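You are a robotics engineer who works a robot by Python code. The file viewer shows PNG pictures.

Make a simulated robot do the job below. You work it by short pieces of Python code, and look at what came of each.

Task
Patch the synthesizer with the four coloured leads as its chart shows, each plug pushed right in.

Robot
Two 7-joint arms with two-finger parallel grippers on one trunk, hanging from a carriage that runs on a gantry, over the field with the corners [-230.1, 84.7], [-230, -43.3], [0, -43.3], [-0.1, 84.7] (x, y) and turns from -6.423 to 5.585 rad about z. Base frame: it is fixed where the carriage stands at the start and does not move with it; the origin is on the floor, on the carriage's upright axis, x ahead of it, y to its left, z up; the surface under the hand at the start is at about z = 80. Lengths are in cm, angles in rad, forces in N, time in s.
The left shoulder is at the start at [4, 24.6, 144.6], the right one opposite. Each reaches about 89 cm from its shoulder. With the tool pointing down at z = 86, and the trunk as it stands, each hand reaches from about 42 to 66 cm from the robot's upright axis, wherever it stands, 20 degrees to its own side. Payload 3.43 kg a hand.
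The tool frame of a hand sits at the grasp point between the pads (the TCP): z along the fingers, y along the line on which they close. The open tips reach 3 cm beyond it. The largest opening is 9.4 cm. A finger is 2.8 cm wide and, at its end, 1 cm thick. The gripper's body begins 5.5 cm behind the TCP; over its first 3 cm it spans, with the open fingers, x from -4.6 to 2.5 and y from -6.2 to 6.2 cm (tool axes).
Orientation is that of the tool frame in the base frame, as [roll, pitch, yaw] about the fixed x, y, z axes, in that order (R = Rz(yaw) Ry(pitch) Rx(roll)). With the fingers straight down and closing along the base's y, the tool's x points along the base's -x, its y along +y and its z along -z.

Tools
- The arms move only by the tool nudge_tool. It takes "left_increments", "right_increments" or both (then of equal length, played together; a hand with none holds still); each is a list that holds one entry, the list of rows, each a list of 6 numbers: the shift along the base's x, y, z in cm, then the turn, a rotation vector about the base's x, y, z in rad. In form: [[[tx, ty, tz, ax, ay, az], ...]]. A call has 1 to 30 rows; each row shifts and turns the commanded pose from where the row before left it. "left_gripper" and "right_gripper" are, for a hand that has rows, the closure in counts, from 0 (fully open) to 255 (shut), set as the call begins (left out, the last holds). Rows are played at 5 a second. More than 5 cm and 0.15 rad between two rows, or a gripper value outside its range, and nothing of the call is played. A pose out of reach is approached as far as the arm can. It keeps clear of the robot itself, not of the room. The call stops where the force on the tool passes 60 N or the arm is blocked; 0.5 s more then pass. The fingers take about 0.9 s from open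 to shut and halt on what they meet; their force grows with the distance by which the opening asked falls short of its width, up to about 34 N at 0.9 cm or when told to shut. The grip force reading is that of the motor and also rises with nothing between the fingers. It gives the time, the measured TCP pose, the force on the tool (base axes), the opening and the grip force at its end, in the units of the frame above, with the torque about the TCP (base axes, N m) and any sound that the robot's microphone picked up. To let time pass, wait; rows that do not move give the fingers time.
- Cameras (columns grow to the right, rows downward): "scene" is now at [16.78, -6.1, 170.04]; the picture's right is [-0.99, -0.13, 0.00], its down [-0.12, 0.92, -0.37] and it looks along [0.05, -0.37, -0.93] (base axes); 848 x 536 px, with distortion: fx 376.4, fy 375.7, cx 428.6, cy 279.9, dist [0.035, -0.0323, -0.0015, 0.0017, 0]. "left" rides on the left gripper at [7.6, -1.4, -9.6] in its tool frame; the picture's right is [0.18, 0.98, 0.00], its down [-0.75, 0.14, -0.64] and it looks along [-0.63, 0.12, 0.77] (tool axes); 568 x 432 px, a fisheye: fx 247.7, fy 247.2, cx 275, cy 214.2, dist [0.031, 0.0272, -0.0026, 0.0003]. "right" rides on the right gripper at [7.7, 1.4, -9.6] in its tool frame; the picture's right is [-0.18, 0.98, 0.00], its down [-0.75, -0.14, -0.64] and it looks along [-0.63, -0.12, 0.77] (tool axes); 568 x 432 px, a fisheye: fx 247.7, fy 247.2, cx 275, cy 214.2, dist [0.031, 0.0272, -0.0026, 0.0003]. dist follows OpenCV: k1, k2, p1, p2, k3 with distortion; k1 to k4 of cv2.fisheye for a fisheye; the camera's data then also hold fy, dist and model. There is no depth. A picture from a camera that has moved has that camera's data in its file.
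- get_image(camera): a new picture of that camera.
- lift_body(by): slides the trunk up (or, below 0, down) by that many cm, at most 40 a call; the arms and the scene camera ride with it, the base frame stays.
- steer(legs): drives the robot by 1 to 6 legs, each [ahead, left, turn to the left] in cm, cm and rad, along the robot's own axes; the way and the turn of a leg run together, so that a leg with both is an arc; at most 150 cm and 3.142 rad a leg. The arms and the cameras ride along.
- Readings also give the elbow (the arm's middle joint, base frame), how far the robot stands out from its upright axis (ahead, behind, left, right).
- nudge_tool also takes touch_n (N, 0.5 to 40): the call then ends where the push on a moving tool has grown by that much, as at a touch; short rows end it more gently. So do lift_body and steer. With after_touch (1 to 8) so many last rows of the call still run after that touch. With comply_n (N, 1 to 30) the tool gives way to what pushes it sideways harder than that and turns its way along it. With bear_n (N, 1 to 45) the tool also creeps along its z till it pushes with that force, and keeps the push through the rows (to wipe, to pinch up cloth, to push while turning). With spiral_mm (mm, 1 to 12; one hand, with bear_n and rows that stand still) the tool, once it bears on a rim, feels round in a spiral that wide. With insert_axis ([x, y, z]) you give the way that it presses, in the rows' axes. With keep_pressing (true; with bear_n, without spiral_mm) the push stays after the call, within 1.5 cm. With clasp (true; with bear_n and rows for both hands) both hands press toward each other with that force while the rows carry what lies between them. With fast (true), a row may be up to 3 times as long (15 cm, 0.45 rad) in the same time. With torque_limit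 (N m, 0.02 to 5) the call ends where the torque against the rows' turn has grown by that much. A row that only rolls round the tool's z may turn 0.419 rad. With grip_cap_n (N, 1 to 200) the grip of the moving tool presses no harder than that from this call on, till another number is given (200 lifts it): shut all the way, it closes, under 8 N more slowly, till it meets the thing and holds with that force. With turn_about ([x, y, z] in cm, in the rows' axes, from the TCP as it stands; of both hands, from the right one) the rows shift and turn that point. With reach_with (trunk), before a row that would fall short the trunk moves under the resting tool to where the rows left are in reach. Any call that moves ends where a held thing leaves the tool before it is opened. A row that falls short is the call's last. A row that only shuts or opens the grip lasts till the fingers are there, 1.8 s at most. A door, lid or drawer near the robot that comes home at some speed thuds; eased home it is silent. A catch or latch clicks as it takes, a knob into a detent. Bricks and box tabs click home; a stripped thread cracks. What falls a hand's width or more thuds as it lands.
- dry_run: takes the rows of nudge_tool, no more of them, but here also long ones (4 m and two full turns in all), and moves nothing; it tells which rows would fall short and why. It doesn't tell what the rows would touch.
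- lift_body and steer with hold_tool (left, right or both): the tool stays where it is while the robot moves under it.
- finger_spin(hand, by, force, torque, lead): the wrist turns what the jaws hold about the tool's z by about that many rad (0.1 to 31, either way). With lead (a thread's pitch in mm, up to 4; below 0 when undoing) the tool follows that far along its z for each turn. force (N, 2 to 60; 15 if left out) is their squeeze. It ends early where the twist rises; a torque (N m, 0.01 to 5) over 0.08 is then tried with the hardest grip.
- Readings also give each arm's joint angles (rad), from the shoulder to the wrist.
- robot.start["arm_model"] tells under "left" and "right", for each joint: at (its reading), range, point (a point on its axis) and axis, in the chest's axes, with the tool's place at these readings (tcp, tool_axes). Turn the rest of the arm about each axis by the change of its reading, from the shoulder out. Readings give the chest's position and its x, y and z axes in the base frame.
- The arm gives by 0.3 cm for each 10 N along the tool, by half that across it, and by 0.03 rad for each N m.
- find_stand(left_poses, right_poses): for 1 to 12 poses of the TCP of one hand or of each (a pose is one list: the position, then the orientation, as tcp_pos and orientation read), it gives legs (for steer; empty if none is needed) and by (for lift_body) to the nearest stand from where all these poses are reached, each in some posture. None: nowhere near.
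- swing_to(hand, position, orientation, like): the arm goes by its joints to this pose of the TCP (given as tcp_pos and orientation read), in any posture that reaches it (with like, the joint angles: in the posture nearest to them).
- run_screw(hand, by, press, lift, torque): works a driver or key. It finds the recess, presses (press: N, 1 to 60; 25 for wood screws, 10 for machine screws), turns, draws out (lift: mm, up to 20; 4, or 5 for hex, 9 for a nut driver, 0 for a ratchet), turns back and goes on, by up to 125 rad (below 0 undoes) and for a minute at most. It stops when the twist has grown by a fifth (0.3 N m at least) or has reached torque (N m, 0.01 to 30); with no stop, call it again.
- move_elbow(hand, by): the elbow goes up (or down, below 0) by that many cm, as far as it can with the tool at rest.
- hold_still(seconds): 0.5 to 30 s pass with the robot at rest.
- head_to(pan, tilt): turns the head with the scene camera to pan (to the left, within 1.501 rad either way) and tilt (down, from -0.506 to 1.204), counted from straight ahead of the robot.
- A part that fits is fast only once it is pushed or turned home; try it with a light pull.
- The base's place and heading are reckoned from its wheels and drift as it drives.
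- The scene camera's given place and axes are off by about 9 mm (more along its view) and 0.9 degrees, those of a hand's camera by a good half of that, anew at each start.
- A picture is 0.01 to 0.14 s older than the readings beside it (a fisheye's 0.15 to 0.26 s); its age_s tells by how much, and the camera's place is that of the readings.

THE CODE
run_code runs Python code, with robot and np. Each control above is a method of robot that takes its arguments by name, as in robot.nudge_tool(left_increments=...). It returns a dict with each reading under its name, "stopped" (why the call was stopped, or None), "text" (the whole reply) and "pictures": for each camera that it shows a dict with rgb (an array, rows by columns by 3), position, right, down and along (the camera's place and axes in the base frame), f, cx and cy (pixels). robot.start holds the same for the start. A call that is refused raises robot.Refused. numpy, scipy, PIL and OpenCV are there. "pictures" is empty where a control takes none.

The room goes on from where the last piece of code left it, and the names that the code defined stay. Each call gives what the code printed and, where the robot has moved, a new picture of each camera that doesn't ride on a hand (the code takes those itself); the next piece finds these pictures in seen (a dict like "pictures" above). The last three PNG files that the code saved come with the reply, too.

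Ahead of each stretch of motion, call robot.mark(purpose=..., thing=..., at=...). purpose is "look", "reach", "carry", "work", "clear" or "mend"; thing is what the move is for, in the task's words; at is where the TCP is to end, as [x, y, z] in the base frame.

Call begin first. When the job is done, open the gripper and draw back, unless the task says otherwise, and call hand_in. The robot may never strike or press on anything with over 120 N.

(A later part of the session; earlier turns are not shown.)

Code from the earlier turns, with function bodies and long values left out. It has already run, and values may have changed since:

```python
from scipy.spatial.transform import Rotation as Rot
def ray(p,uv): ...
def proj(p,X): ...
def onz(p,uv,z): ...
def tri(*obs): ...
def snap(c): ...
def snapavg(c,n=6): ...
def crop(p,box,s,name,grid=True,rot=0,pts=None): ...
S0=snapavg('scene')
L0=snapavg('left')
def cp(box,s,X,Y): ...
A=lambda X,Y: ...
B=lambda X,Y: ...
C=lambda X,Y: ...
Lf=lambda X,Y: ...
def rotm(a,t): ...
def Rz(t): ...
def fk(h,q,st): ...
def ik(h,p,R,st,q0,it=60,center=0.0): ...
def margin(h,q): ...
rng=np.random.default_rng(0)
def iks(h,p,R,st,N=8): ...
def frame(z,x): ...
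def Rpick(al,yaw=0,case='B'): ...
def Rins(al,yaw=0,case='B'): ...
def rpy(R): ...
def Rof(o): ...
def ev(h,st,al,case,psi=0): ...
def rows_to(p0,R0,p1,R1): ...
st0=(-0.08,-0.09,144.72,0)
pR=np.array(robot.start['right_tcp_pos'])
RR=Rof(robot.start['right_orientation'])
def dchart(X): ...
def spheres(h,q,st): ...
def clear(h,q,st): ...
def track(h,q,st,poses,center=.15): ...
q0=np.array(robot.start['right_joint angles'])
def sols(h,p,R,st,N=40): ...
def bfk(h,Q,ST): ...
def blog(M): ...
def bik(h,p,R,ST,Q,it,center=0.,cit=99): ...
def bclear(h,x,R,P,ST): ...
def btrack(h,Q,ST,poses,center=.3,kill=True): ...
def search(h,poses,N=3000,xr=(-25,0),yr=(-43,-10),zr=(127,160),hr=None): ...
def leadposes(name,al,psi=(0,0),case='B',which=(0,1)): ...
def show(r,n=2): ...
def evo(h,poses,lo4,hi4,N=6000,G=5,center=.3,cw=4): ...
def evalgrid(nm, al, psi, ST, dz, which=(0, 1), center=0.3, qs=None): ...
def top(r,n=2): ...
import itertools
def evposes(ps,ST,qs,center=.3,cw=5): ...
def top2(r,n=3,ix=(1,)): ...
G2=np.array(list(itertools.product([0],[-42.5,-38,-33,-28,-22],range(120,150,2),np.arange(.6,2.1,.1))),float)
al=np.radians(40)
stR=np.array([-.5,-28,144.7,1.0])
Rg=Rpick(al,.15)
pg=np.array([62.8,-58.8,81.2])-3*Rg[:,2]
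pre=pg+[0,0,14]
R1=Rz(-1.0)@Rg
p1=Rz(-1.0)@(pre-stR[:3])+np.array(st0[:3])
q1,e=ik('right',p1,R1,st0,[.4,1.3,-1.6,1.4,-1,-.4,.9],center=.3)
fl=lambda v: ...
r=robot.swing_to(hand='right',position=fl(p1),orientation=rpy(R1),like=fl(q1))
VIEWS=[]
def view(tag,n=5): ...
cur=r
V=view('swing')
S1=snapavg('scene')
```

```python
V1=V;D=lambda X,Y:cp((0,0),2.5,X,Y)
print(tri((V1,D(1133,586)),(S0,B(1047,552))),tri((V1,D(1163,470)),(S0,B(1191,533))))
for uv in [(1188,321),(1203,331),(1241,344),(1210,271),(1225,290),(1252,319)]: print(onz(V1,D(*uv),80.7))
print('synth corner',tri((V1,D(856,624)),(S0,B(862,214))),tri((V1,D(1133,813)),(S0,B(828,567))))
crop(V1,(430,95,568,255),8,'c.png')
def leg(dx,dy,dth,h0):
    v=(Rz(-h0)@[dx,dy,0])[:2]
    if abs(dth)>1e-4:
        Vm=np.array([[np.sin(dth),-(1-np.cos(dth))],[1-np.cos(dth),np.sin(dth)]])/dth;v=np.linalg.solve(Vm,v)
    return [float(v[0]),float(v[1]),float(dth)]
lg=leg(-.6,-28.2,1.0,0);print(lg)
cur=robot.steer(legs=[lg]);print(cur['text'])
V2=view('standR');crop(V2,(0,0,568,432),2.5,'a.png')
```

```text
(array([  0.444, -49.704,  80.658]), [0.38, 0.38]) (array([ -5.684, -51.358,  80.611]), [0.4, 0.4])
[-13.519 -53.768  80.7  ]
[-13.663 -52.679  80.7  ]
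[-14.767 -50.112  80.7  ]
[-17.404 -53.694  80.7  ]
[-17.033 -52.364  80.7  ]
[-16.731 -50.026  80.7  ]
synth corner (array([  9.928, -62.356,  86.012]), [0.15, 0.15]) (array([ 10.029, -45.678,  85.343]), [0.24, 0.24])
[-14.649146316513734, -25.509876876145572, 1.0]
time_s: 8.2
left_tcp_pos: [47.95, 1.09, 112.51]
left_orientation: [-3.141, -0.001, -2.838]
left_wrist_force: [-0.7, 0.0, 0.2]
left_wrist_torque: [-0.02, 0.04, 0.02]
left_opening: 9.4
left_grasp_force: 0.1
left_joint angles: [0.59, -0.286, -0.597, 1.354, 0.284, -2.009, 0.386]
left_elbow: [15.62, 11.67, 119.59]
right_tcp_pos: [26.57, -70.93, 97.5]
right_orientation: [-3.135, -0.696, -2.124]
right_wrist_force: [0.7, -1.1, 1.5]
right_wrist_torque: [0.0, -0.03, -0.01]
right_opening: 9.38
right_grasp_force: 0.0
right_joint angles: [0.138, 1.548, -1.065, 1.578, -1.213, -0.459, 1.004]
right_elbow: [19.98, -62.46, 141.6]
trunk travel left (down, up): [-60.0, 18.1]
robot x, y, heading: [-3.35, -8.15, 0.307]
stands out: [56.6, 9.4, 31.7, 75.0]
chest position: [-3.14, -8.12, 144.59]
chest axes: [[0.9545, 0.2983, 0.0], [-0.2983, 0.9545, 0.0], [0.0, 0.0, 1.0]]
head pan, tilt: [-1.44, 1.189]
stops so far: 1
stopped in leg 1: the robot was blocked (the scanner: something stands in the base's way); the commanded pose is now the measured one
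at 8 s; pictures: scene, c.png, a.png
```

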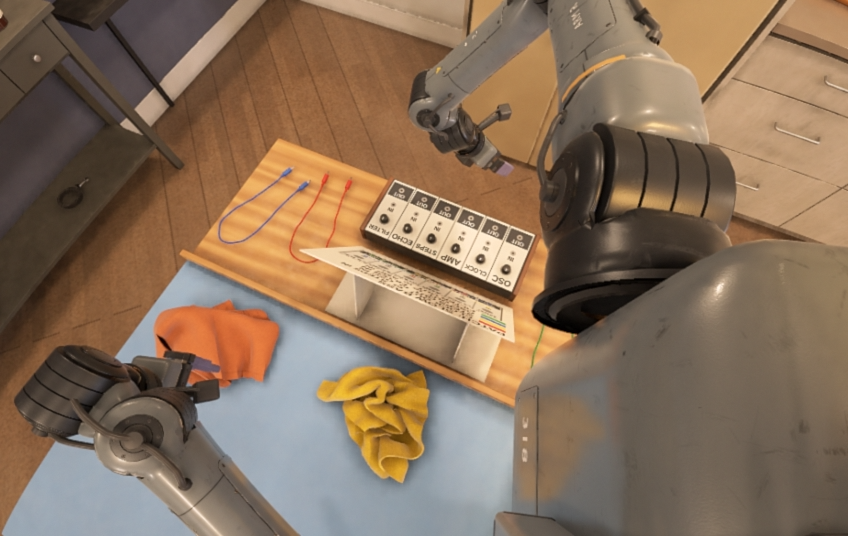

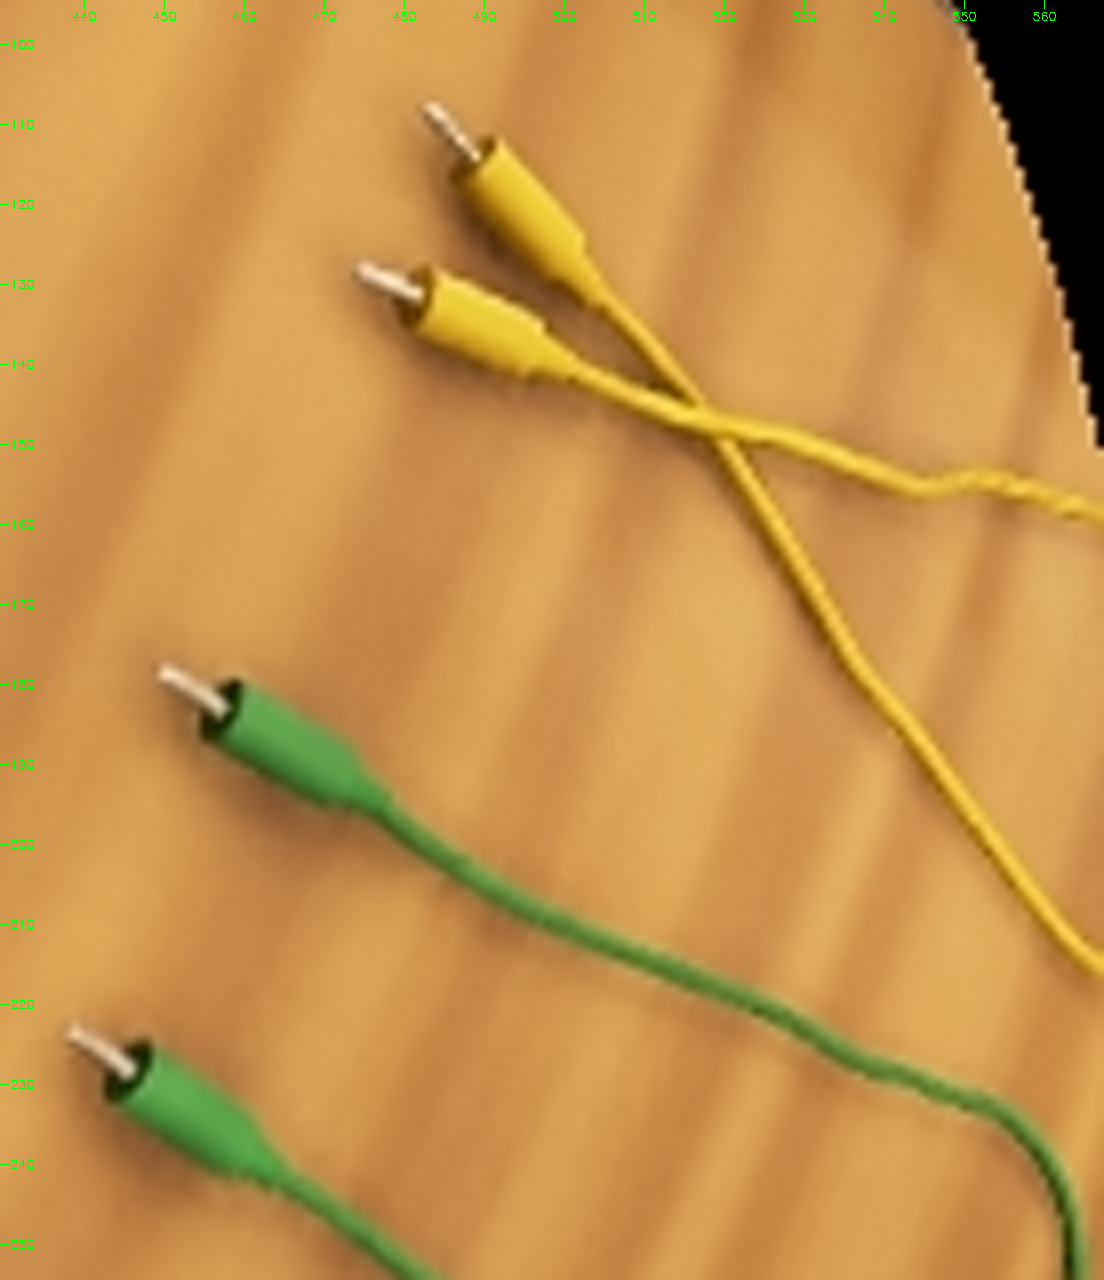

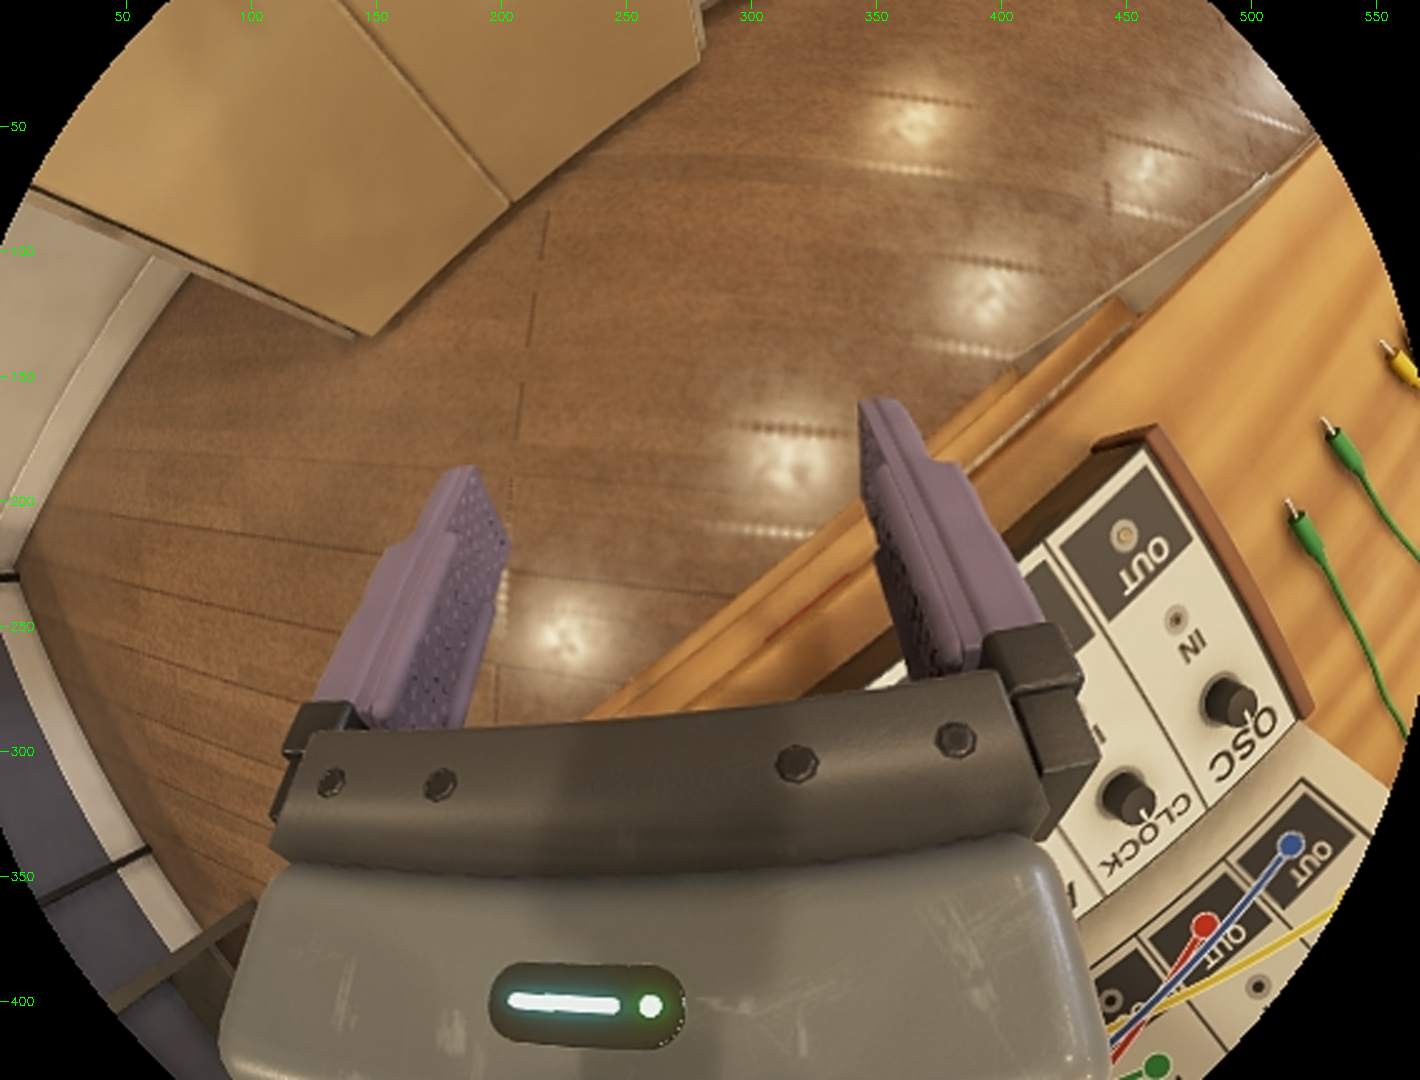

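```python
S2=snapavg('scene');L2=snap('left')
robot.mark(purpose='look',thing='what blocks the way to the leads',at=cur['right_tcp_pos'])
cur=robot.head_to(pan=-1.5,tilt=-0.1);print(cur['text'][-400:])
S3=snap('scene');crop(S3,(0,0,848,536),1.8,'a.png');print({k:v for k,v in S3.items() if k!='rgb'})
```

```text
0.2
right_joint angles: [0.138, 1.548, -1.065, 1.578, -1.213, -0.459, 1.004]
right_elbow: [19.98, -62.46, 141.6]
trunk travel left (down, up): [-60.0, 18.1]
robot x, y, heading: [-3.35, -8.15, 0.307]
stands out: [56.6, 9.4, 31.7, 75.0]
chest position: [-3.14, -8.12, 144.59]
chest axes: [[0.9545, 0.2983, 0.0], [-0.2983, 0.9545, 0.0], [0.0, 0.0, 1.0]]
head pan, tilt: [-1.499, -0.098]
stops so far: 1
{'position': array([ 15.76, -12.72, 182.15]), 'right': array([-0.931, -0.366,  0.   ]), 'down': array([ 0.036, -0.091, -0.995]), 'along': array([ 0.364, -0.926,  0.098]), 'f': 376.4, 'cx': 428.6, 'cy': 279.9, 'fy': 375.7, 'dist': array([ 0.035, -0.032, -0.002,  0.002,  0.   ]), 'model': 'radial', 'age_s': 0.041}
at 10 s; pictures: scene, a.png
```

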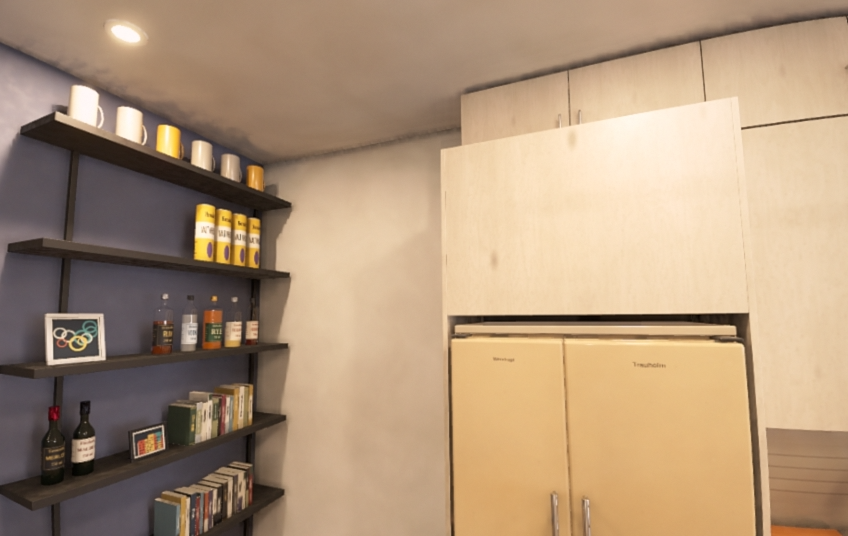

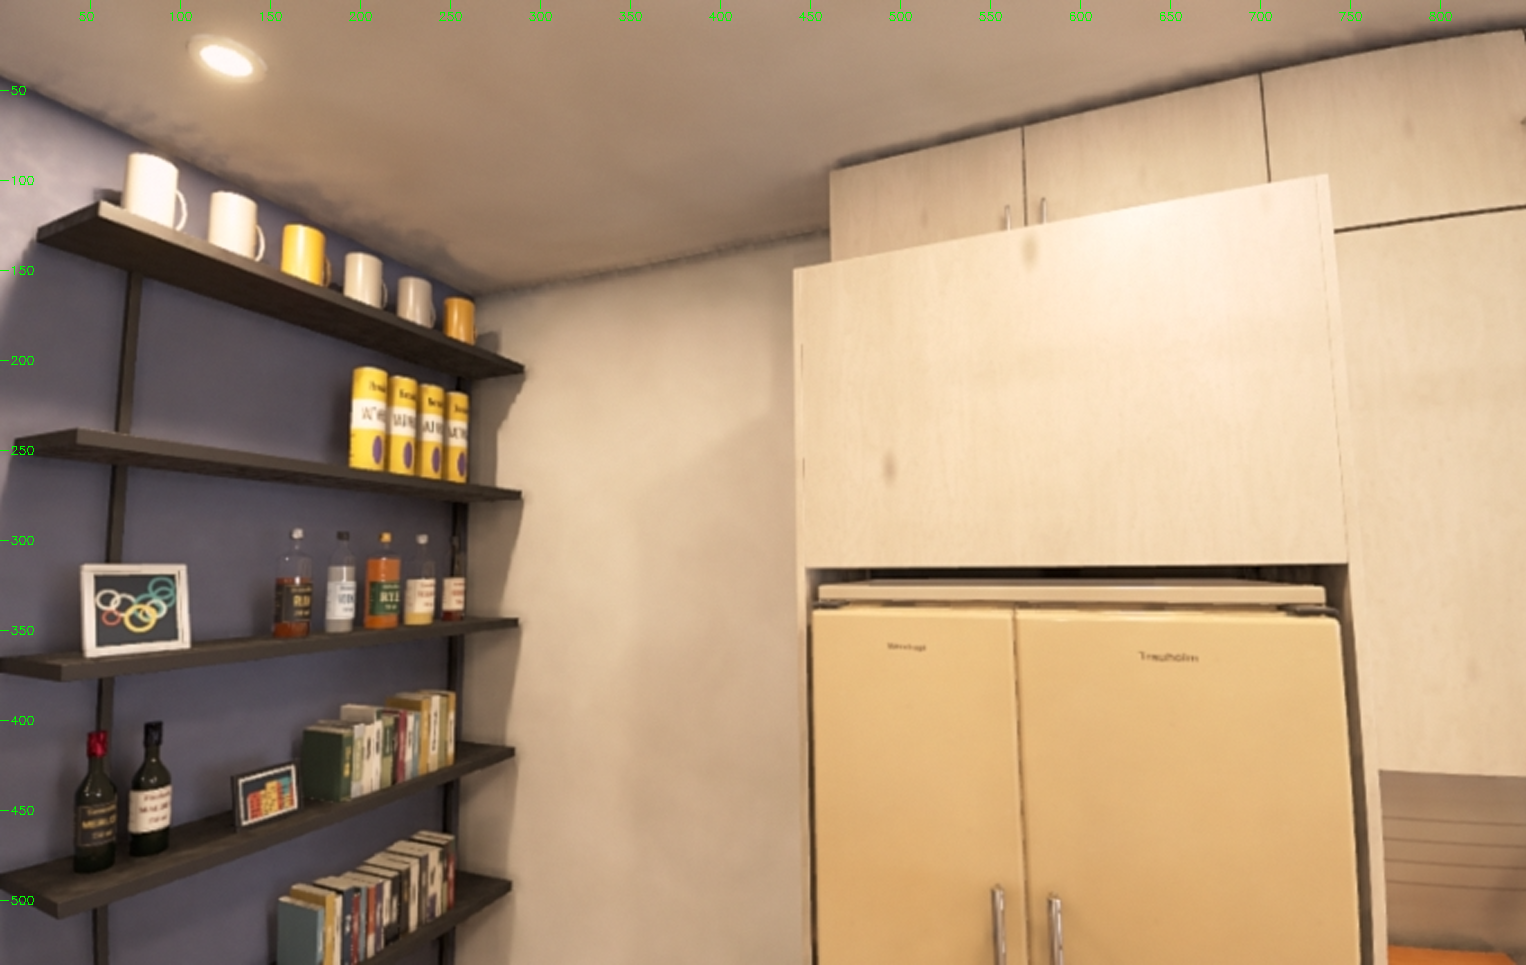

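```python
cur=robot.head_to(pan=1.5,tilt=-0.1)
S4=snap('scene');print({k:v for k,v in S4.items() if k!='rgb'})
crop(L2,(0,0,568,432),2,'b.png')
```

```text
{'position': array([  9.82,   6.29, 182.14]), 'right': array([0.973, 0.229, 0.   ]), 'down': array([-0.022,  0.095, -0.995]), 'along': array([-0.228,  0.969,  0.098]), 'f': 376.4, 'cx': 428.6, 'cy': 279.9, 'fy': 375.7, 'dist': array([ 0.035, -0.032, -0.002,  0.002,  0.   ]), 'model': 'radial', 'age_s': 0.036}
at 13 s; pictures: scene, b.png
```

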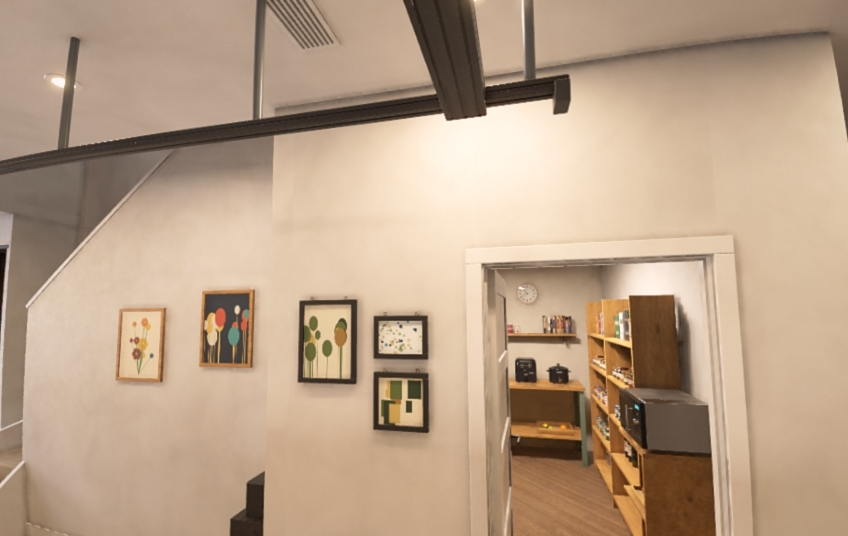

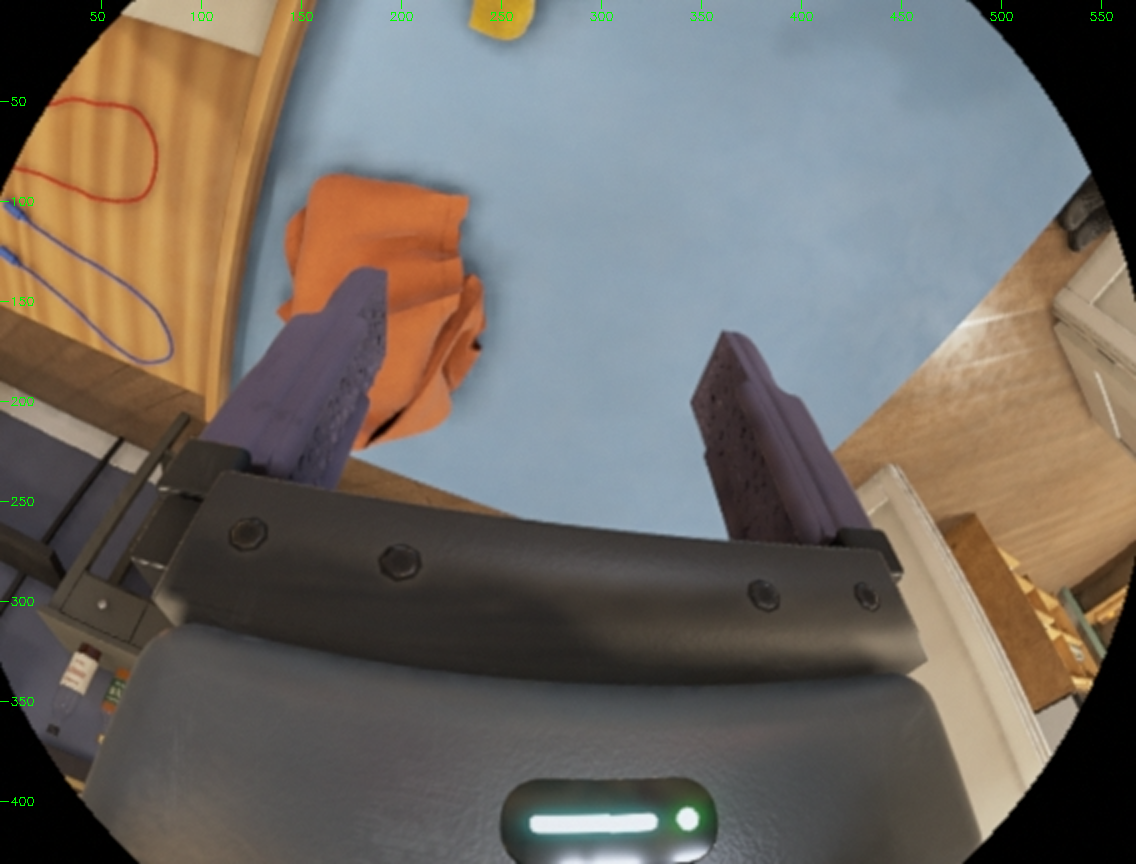

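```python
print('yellow cloth tip',tri((S0,(321,412)),(L0,Lf(565,30)),(L2,Lf(500,38))))
print('orange corner',tri((S0,(260,424)),(L0,Lf(581,193)),(L2,Lf(467,197))))
print('blue corner',tri((L0,Lf(372,461)),(S0,(141,329))),'rim end',tri((L0,Lf(360,478)),(S0,(133,321))))
cur=robot.head_to(pan=-1.5,tilt=-0.5)
S5=snap('scene');print({k:v for k,v in S5.items() if k!='rgb'})
```

```text
yellow cloth tip (array([40.408, -7.142, 83.165]), [0.17, 0.3, 0.23])
orange corner (array([51.677, -3.705, 85.764]), [0.67, 0.41, 0.34])
blue corner (array([ 86.709, -20.494,  82.103]), [1.08, 1.08]) rim end (array([ 88.582, -21.859,  83.256]), [0.97, 0.97])
{'position': array([ 14.96, -10.72, 185.76]), 'right': array([-0.931, -0.364,  0.   ]), 'down': array([ 0.174, -0.445, -0.878]), 'along': array([ 0.32 , -0.818,  0.478]), 'f': 376.4, 'cx': 428.6, 'cy': 279.9, 'fy': 375.7, 'dist': array([ 0.035, -0.032, -0.002,  0.002,  0.   ]), 'model': 'radial', 'age_s': 0.031}
at 16 s; pictures: scene
```

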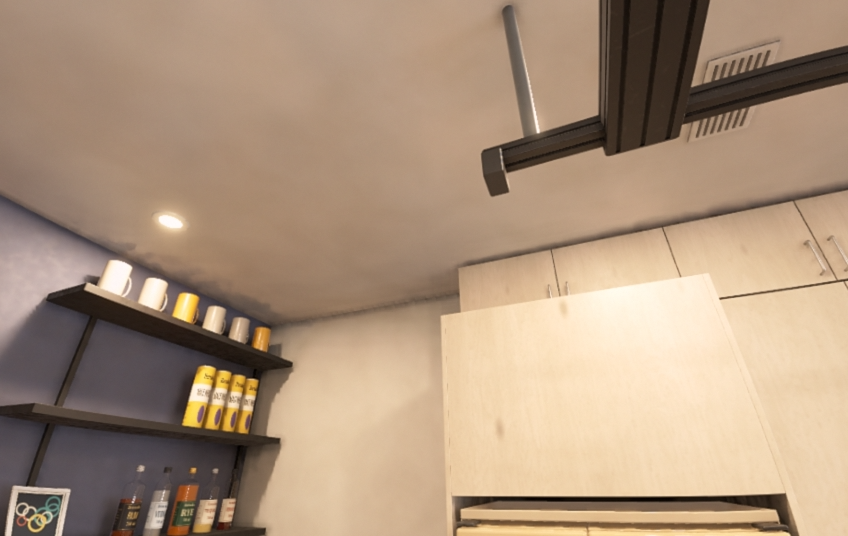

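```python
cur=robot.head_to(pan=-1.5,tilt=1.15)
robot.mark(purpose='look',thing='hidden space under and behind the trunk',at=cur['left_tcp_pos'])
rows=[[0,0,0,0,0,-2.2/8]]*8
print(robot.dry_run(left_increments=[rows])['text'])
cur=robot.nudge_tool(left_increments=[rows]);print(cur['text'])
L3=snapavg('left',3);crop(L3,(0,0,568,432),2.5,'a.png')
```

```text
left hand would fall short: row 1, 2, 3, 4, 5, 6, 7, 8 (row 1: the arm would meet the robot's body; short by 0.0 cm and 0.227 rad; another posture of the arm reaches the last pose; with reach_with the robot looks for a place from which the rows are in reach)
time_s: 18.5
left_tcp_pos: [47.95, 1.08, 112.51]
left_orientation: [-3.141, 0.0, -2.88]
left_wrist_force: [0.4, 0.4, 0.5]
left_wrist_torque: [0.03, 0.0, 0.0]
left_opening: 9.4
left_grasp_force: 0.0
left_joint angles: [0.588, -0.29, -0.59, 1.356, 0.269, -2.009, 0.356]
left_elbow: [15.69, 11.38, 119.6]
left hand out of reach, approached as far as the arm can: row 1 (row 1: the arm would meet the robot's body; short by 0.0 cm and 0.227 rad)
right_tcp_pos: [26.57, -70.93, 97.49]
right_orientation: [-3.135, -0.696, -2.124]
right_wrist_force: [0.6, 0.4, 0.5]
right_wrist_torque: [0.0, 0.05, 0.02]
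right_opening: 9.38
right_grasp_force: 0.1
right_joint angles: [0.138, 1.548, -1.065, 1.578, -1.213, -0.459, 1.004]
right_elbow: [19.98, -62.46, 141.6]
left joints allow a turn about the tool's z of: [0.0, -2.618]
trunk travel left (down, up): [-60.0, 18.1]
robot x, y, heading: [-3.35, -8.15, 0.307]
stands out: [56.6, 9.4, 31.7, 75.0]
chest position: [-3.14, -8.12, 144.59]
chest axes: [[0.9545, 0.2983, 0.0], [-0.2983, 0.9545, 0.0], [0.0, 0.0, 1.0]]
head pan, tilt: [-1.501, 1.15]
stops so far: 1
at 19 s; pictures: scene, a.png
```

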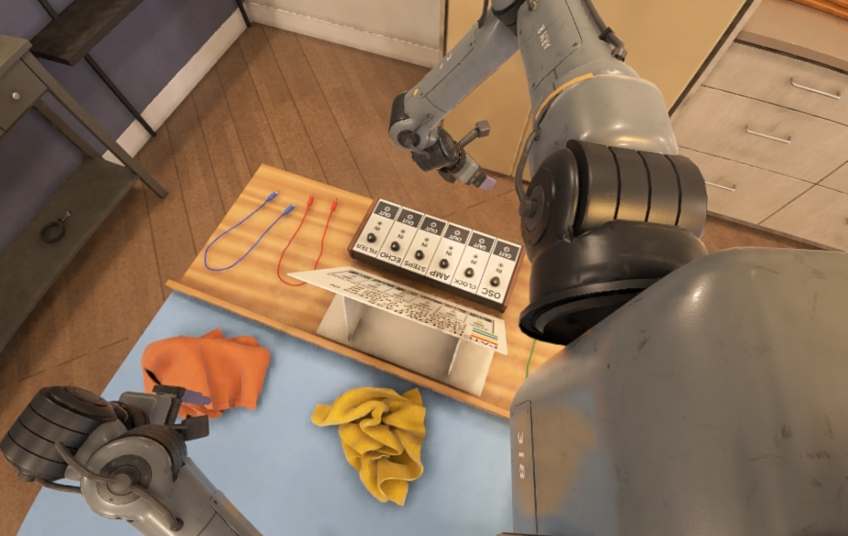

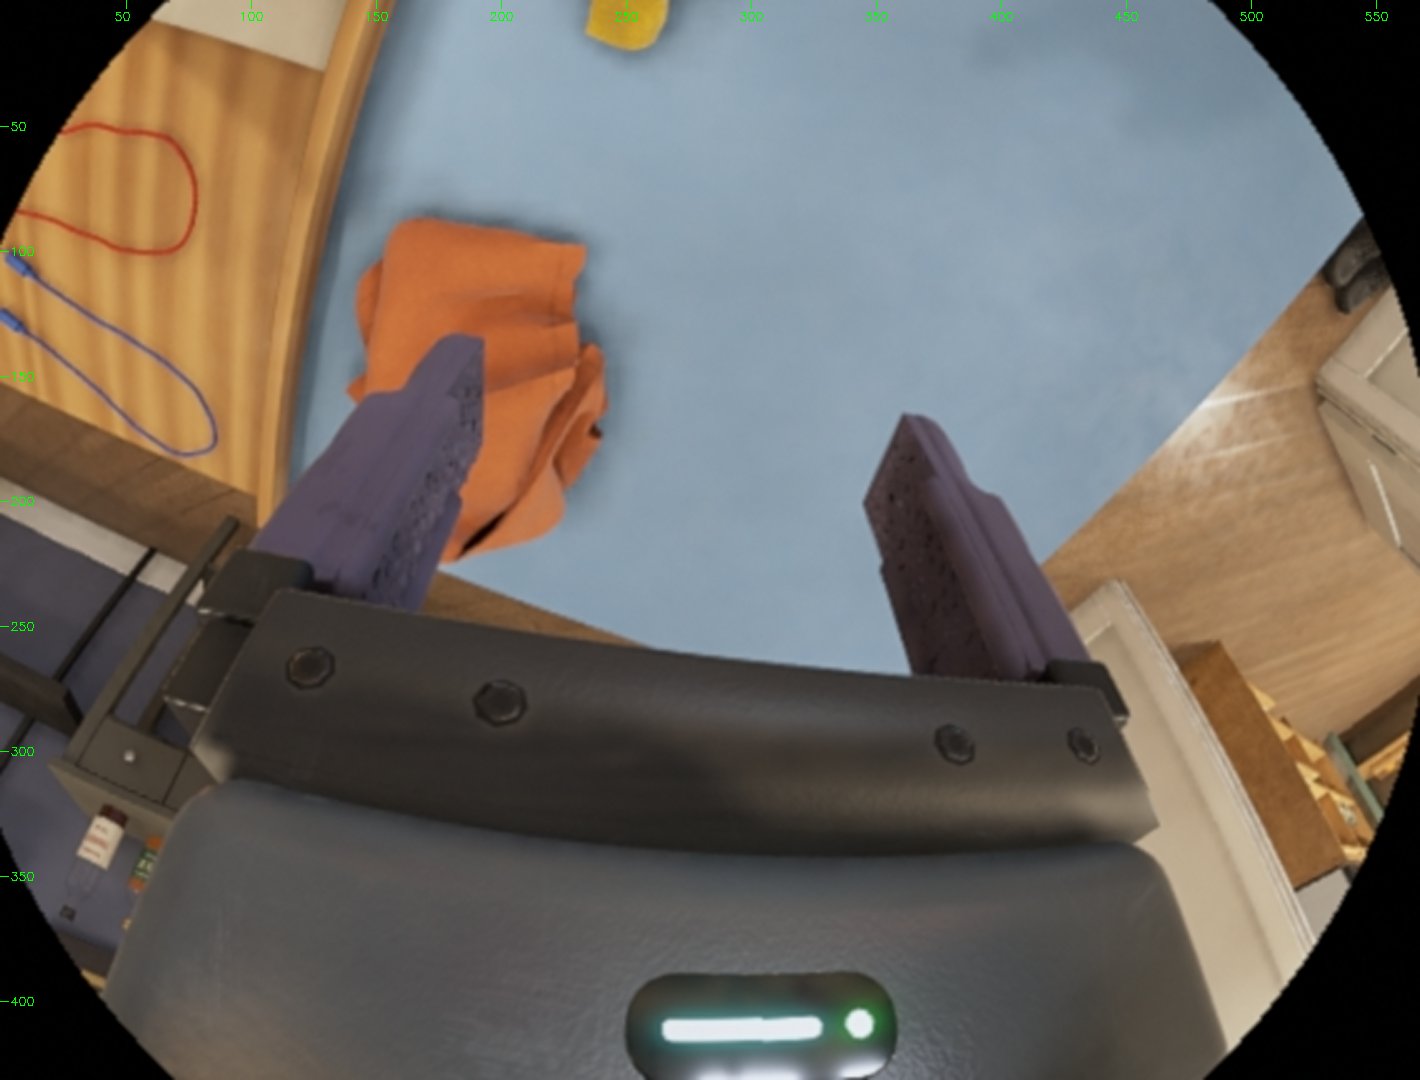

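```python
rows=[[0,0,0,0,0,2.52/8]]*8
t=robot.dry_run(left_increments=[rows])['text'];print(t)
if 'every row' in t:
    cur=robot.nudge_tool(left_increments=[rows]);print(cur['stopped'],cur['left_orientation'],cur['left_joint angles'])
    L3=snapavg('left',3);crop(L3,(0,0,568,432),2.5,'a.png',rot=2)
```

```text
every row is in reach
None [3.138, 0.001, -0.356] [0.59, -0.286, -0.597, 1.354, 0.291, -2.012, 2.864]
at 21 s; pictures: scene, a.png
```

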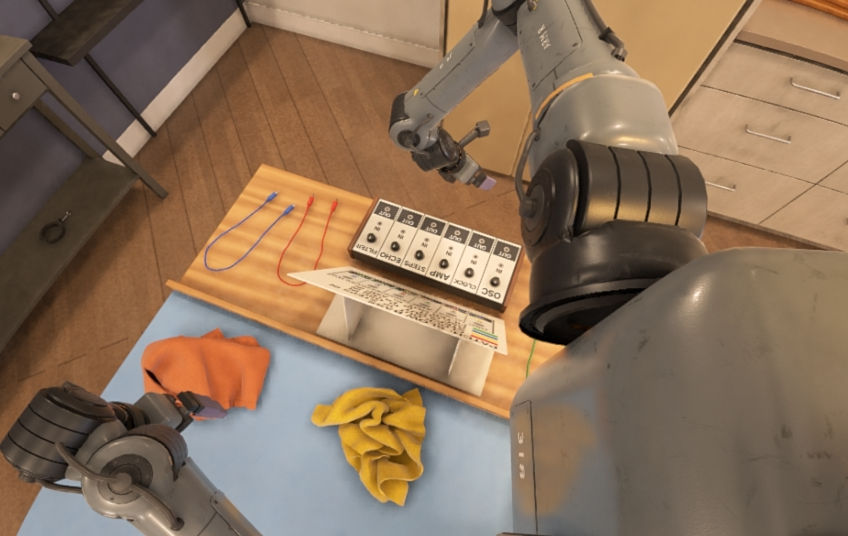

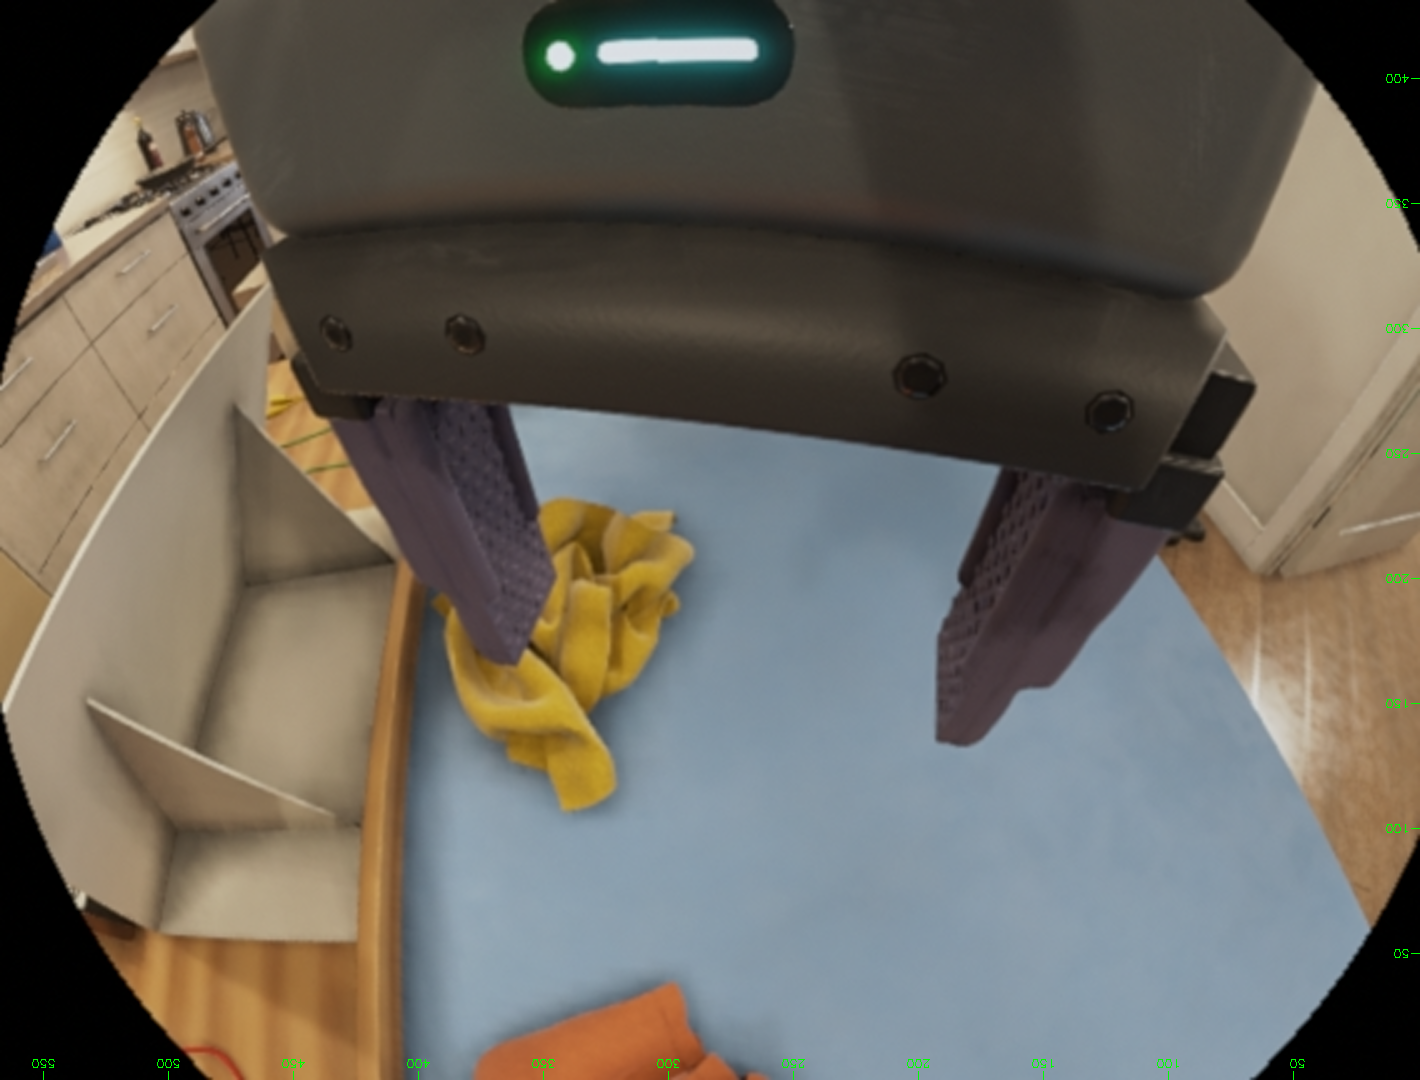

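```python
def camat(p,tcp,R,tcp1,R1):
    q=dict(p);Dm=R1@R.T
    q['position']=tcp1+Dm@(p['position']-tcp)
    for k in('right','down','along'):q[k]=Dm@p[k]
    return q
pl=np.array(cur['left_tcp_pos']);Rl=Rof(cur['left_orientation'])
T=np.array([[-15,-25,85],[-15,-25,120],[-15,-42,115],[-20,0,100]])
cand=[]
for i in range(6000):
    rv=rng.normal(size=3);rv*=rng.uniform(.3,1.4)/np.linalg.norm(rv)
    uv=proj(camat(L3,pl,Rl,pl,Rot.from_rotvec(rv).as_matrix()@Rl),T)
    if (uv[:,1]<225).all() and (uv[:,1]>10).all() and (np.hypot(uv[:,0]-275,uv[:,1]-214)<255).all(): cand.append(rv)
cand.sort(key=np.linalg.norm);print(len(cand))
for rv in cand[:200:8]:
    t=robot.dry_run(left_increments=[[[0,0,0]+fl(rv)]])['text'];print(rv,t[:110])
    if 'every row' in t:break
if 'every row' in t:
    n=int(np.linalg.norm(rv)/.145)+1
    cur=robot.nudge_tool(left_increments=[[[0,0,0]+fl(rv/n)]*n]);print(cur['stopped'],cur['left_orientation'],cur['left_joint angles'],cur['left_elbow'])
    L4=snapavg('left',3);crop(L4,(0,0,568,432),2.5,'a.png',rot=2,pts=proj(L4,T))
```

```text
254
[-0.283  0.553 -0.466] left hand would fall short: row 1 (row 1: joint 6 at its end (1 is at the shoulder); short by 0.0 cm and 0.768
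[-0.359  0.74  -0.166] left hand would fall short: row 1 (row 1: joint 6 at its end (1 is at the shoulder); short by 0.0 cm and 0.838
[-0.306  0.823 -0.125] left hand would fall short: row 1 (row 1: joint 6 at its end (1 is at the shoulder); short by 0.0 cm and 0.873
[-0.047  0.883 -0.256] left hand would fall short: row 1 (row 1: joint 6 at its end (1 is at the shoulder); short by 0.0 cm and 0.925
[-0.225  0.851 -0.342] left hand would fall short: row 1 (row 1: joint 6 at its end (1 is at the shoulder); short by 0.0 cm and 0.942
[-0.511  0.756 -0.347] left hand would fall short: row 1 (row 1: joint 6 at its end (1 is at the shoulder); short by 0.0 cm and 0.977
[-0.154  0.954 -0.211] left hand would fall short: row 1 (row 1: joint 6 at its end (1 is at the shoulder); short by 0.0 cm and 0.995
[ 0.23   0.978 -0.075] left hand would fall short: row 1 (row 1: joint 6 at its end (1 is at the shoulder); short by 0.0 cm and 0.995
[-0.241  0.976 -0.197] left hand would fall short: row 1 (row 1: joint 6 at its end (1 is at the shoulder); short by 0.0 cm and 1.012
[-0.037  0.976 -0.343] left hand would fall short: row 1 (row 1: joint 6 at its end (1 is at the shoulder); short by 0.0 cm and 1.03 
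[-0.411  0.965 -0.071] left hand would fall short: row 1 (row 1: joint 6 at its end (1 is at the shoulder); short by 0.0 cm and 1.065
[-0.677  0.826  0.045] left hand would fall short: row 1 (row 1: joint 6 at its end (1 is at the shoulder); short by 0.0 cm and 1.082
[-0.312  1.01  -0.221] left hand would fall short: row 1 (row 1: joint 6 at its end (1 is at the shoulder); short by 0.0 cm and 1.082
[-0.528  0.684 -0.676] left hand would fall short: row 1 (row 1: joint 6 at its end (1 is at the shoulder); short by 0.0 cm and 1.1 r
[-0.165  1.078  0.22 ] left hand would fall short: row 1 (row 1: joint 6 at its end (1 is at the shoulder); short by 0.0 cm and 1.117
[-0.529  0.692 -0.711] left hand would fall short: row 1 (row 1: the arm would meet the robot's body; short by 0.0 cm and 1.117 rad; 
[-0.706  0.215 -0.871] left hand would fall short: row 1 (row 1: the arm would meet the robot's body; short by 0.0 cm and 1.117 rad; 
[-0.599  0.678 -0.718] left hand would fall short: row 1 (row 1: the arm would meet the robot's body; short by 0.0 cm and 1.152 rad; 
[-0.492  1.038  0.268] left hand would fall short: row 1 (row 1: joint 6 at its end (1 is at the shoulder); short by 0.0 cm and 1.169
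[0.374 1.08  0.358] left hand would fall short: row 1 (row 1: joint 6 at its end (1 is at the shoulder); short by 0.0 cm and 1.204
[-0.798  0.602 -0.688] left hand would fall short: row 1 (row 1: joint 6 at its end (1 is at the shoulder); short by 0.0 cm and 1.204
[-0.316  1.048  0.564] left hand would fall short: row 1 (row 1: joint 6 at its end (1 is at the shoulder); short by 0.0 cm and 1.239
[ 0.03   1.214 -0.252] left hand would fall short: row 1 (row 1: joint 6 at its end (1 is at the shoulder); short by 0.0 cm and 1.239
[-0.455  1.056 -0.506] left hand would fall short: row 1 (row 1: joint 6 at its end (1 is at the shoulder); short by 0.0 cm and 1.257
[0.334 1.111 0.522] left hand would fall short: row 1 (row 1: joint 6 at its end (1 is at the shoulder); short by 0.0 cm and 1.274
at 21 s; pictures: scene
```

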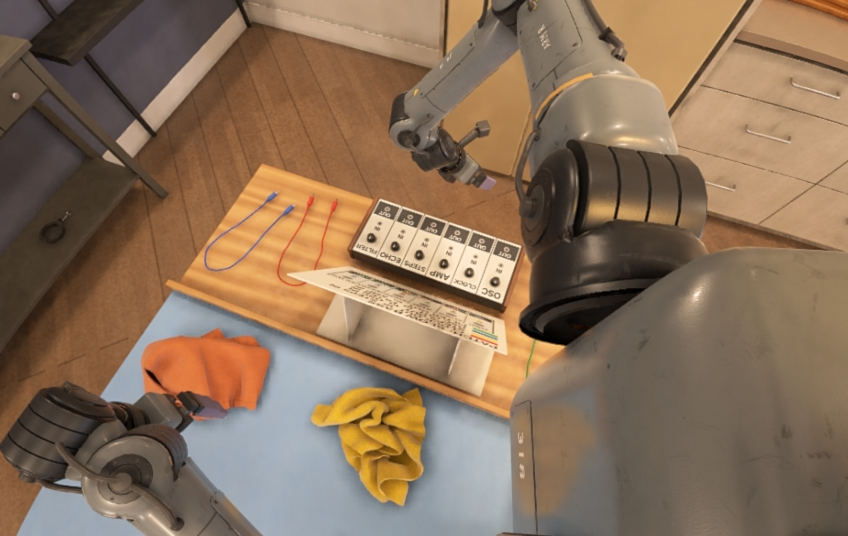

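```python
pr=np.array(cur['right_tcp_pos']);Rr=Rof(cur['right_orientation'])
T=np.array([[-20,-25,85],[-20,-25,135],[-3,-8,135],[10,-29,104],[45,-29,104],[13,-60,86],[33,-55,86]])
cand=[]
for i in range(20000):
    rv=rng.normal(size=3);rv*=rng.uniform(.6,2.3)/np.linalg.norm(rv)
    uv=proj(camat(V2,pr,Rr,pr+[0,-4,4],Rot.from_rotvec(rv).as_matrix()@Rr),T)
    if ((uv[:,1]<265)|((uv[:,0]>445)&(uv[:,1]<425))).all() and (uv[:,1]>5).all() and (np.hypot(uv[:,0]-275,uv[:,1]-214)<285).all(): cand.append(rv)
cand.sort(key=np.linalg.norm);print(len(cand))
def stand(): 
    a=np.array(cur['chest axes']);return np.r_[cur['chest position'],np.arctan2(a[0,1],a[0,0])]
for rv in cand[:6]:
    Rn=Rot.from_rotvec(rv).as_matrix()@Rr
    t=robot.dry_run(right_increments=[[[0,-4,4]+fl(rv)]])['text'];a=track('right',np.array(cur['right_joint angles']),stand(),[(pr+[0,-4,4],Rn)])[0]
    print(rv,t[:110],Rn[:,2],Rn[:,0],a)
    print(proj(camat(V2,pr,Rr,pr+[0,-4,4],Rn),T).round().tolist())
```

```text
126
[ 1.452 -0.1   -0.167] every row is in reach [-0.226  0.748 -0.624] [-0.54  -0.629 -0.559] (np.float64(-0.41371834147714526), np.float64(29.02366953268927), array([-1.152,  1.595, -0.199,  0.844, -0.003,  1.576,  0.847]))
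[[418.0, 44.0], [548.0, 183.0], [480.0, 223.0], [399.0, 165.0], [289.0, 263.0], [310.0, 41.0], [222.0, 159.0]]
[ 1.432 -0.393  0.075] every row is in reach [ 0.014  0.725 -0.689] [-0.332 -0.646 -0.687] (np.float64(-0.5100502905137329), np.float64(28.978098490926577), array([ 1.503,  1.674, -2.566,  0.861, -0.174,  1.483,  0.482]))
[[479.0, 83.0], [551.0, 265.0], [472.0, 275.0], [416.0, 193.0], [279.0, 248.0], [373.0, 45.0], [248.0, 130.0]]
[ 1.492 -0.212  0.081] every row is in reach [-0.154  0.744 -0.65 ] [-0.332 -0.659 -0.675] (np.float64(0.2163805849267182), np.float64(29.077756397797877), array([-0.073,  1.301, -1.346,  0.382,  0.296,  1.791,  0.9  ]))
[[435.0, 79.0], [521.0, 240.0], [449.0, 261.0], [387.0, 189.0], [259.0, 258.0], [338.0, 50.0], [220.0, 141.0]]
[ 1.505 -0.14  -0.158] every row is in reach [-0.189  0.783 -0.593] [-0.528 -0.59  -0.61 ] (np.float64(-0.19162996173903663), np.float64(26.363427054484383), array([ 0.108,  1.128, -1.583,  0.049, -0.001,  2.007,  0.829]))
[[421.0, 36.0], [544.0, 182.0], [474.0, 217.0], [396.0, 157.0], [284.0, 252.0], [312.0, 31.0], [219.0, 148.0]]
[ 1.514  0.008 -0.219] right hand would fall short: row 1 (row 1: the arm is stretched; short by 0.3 cm and 0.105 rad; the last pose  [-0.306  0.783 -0.542] [-0.576 -0.606 -0.549] (np.float64(-0.07663839983585888), np.float64(26.041098850902635), array([ 0.159,  1.109, -1.732,  0.035, -0.038,  2.007,  0.84 ]))
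[[387.0, 34.0], [525.0, 157.0], [463.0, 202.0], [380.0, 154.0], [281.0, 262.0], [285.0, 39.0], [205.0, 165.0]]
[ 1.42  -0.536  0.202] every row is in reach [ 0.135  0.718 -0.683] [-0.208 -0.653 -0.728] (np.float64(-0.4768739170630162), np.float64(28.953326595494048), array([ 1.631,  1.752, -2.566,  0.869, -0.215,  1.447,  0.323]))
[[502.0, 111.0], [537.0, 303.0], [458.0, 298.0], [419.0, 208.0], [275.0, 237.0], [403.0, 55.0], [263.0, 117.0]]
at 21 s; pictures: scene
```

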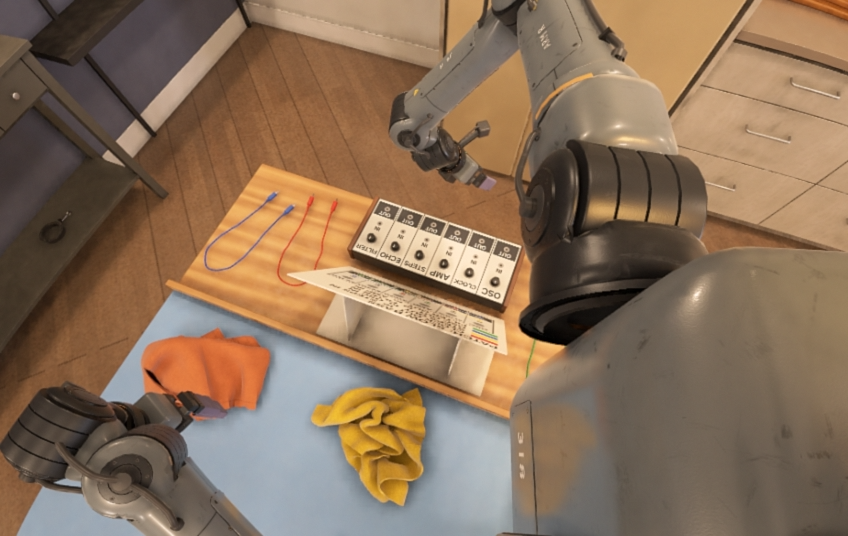

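```python
CMD=[np.array(cur['right_tcp_pos']),Rof(cur['right_orientation'])]
def mkrows(wps,vp=4.0,vr=.14,start=None):
    p,R=start or CMD;rows=[]
    for w in wps:
        p1,R1=np.array(w[0],float),w[1];v=w[2] if len(w)>2 else vp
        rv=Rot.from_matrix(R1@R.T).as_rotvec();n=max(1,int(np.ceil(max(np.linalg.norm(p1-p)/v,np.linalg.norm(rv)/vr))))
        rows+=[fl(np.r_[(p1-p)/n,rv/n])]*n;p,R=p1,R1
    return rows
def brief():
    c=cur;print('t',c['time_s'],'tcp',c['right_tcp_pos'],'rpy',c['right_orientation'],'F',c['right_wrist_force'],'T',c['right_wrist_torque'],'open',c['right_opening'],'grip',c['right_grasp_force'],'\n q',c['right_joint angles'],'elb',c['right_elbow'],'chest',c['chest position'],'base',c['robot x, y, heading'],'stop',c['stopped'])
    known=('time_s','left_','right_','trunk travel','robot x','stands out','chest','head pan','stops so far')
    for l in c['text'].split('\n'):
        if not l.startswith(known):print('  >>',l)
def sync(): CMD[0]=np.array(cur['right_tcp_pos']);CMD[1]=Rof(cur['right_orientation'])
def play(rows,check=True,**kw):
    global cur
    if check:
        t=robot.dry_run(right_increments=[rows])['text']
        if 'every row' not in t: raise RuntimeError(t)
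    cur=robot.nudge_tool(right_increments=[rows],**kw)
    if cur['stopped'] or 'bear_n' in kw or 'comply_n' in kw or 'out of reach' in cur['text']: sync()
    else:
        for r_ in rows: CMD[0]=CMD[0]+r_[:3];CMD[1]=Rot.from_rotvec(r_[3:]).as_matrix()@CMD[1]
    brief()
Rn=Rot.from_rotvec([1.15,-.05,-.2]).as_matrix()@Rr;pn=pr+[0,3,5]
print(proj(camat(V2,pr,Rr,pn,Rn),T).round().tolist())
robot.mark(purpose='look',thing='space under the trunk, and the chart',at=fl(pn))
play(mkrows([(pn,Rn)]))
V3=view('look');crop(V3,(0,0,568,432),3,'a.png',rot=2,grid=False)
```

```text
[[443.0, 61.0], [621.0, 191.0], [543.0, 256.0], [438.0, 191.0], [314.0, 314.0], [304.0, 41.0], [222.0, 182.0]]
t 22.8 tcp [26.65, -67.73, 102.65] rpy [2.555, 0.311, -2.215] F [0.1, -0.1, 0.4] T [0.01, -0.03, 0.0] open 9.38 grip 0.0 
 q [0.012, 1.628, -1.077, 1.112, -1.065, 1.007, 0.264] elb [19.85, -62.87, 144.17] chest [-3.14, -8.11, 144.6] base [-3.35, -8.15, 0.307] stop None
  >> right joints allow a turn about the tool's z of: [2.793, -4.538]
at 23 s; pictures: scene, a.png
```

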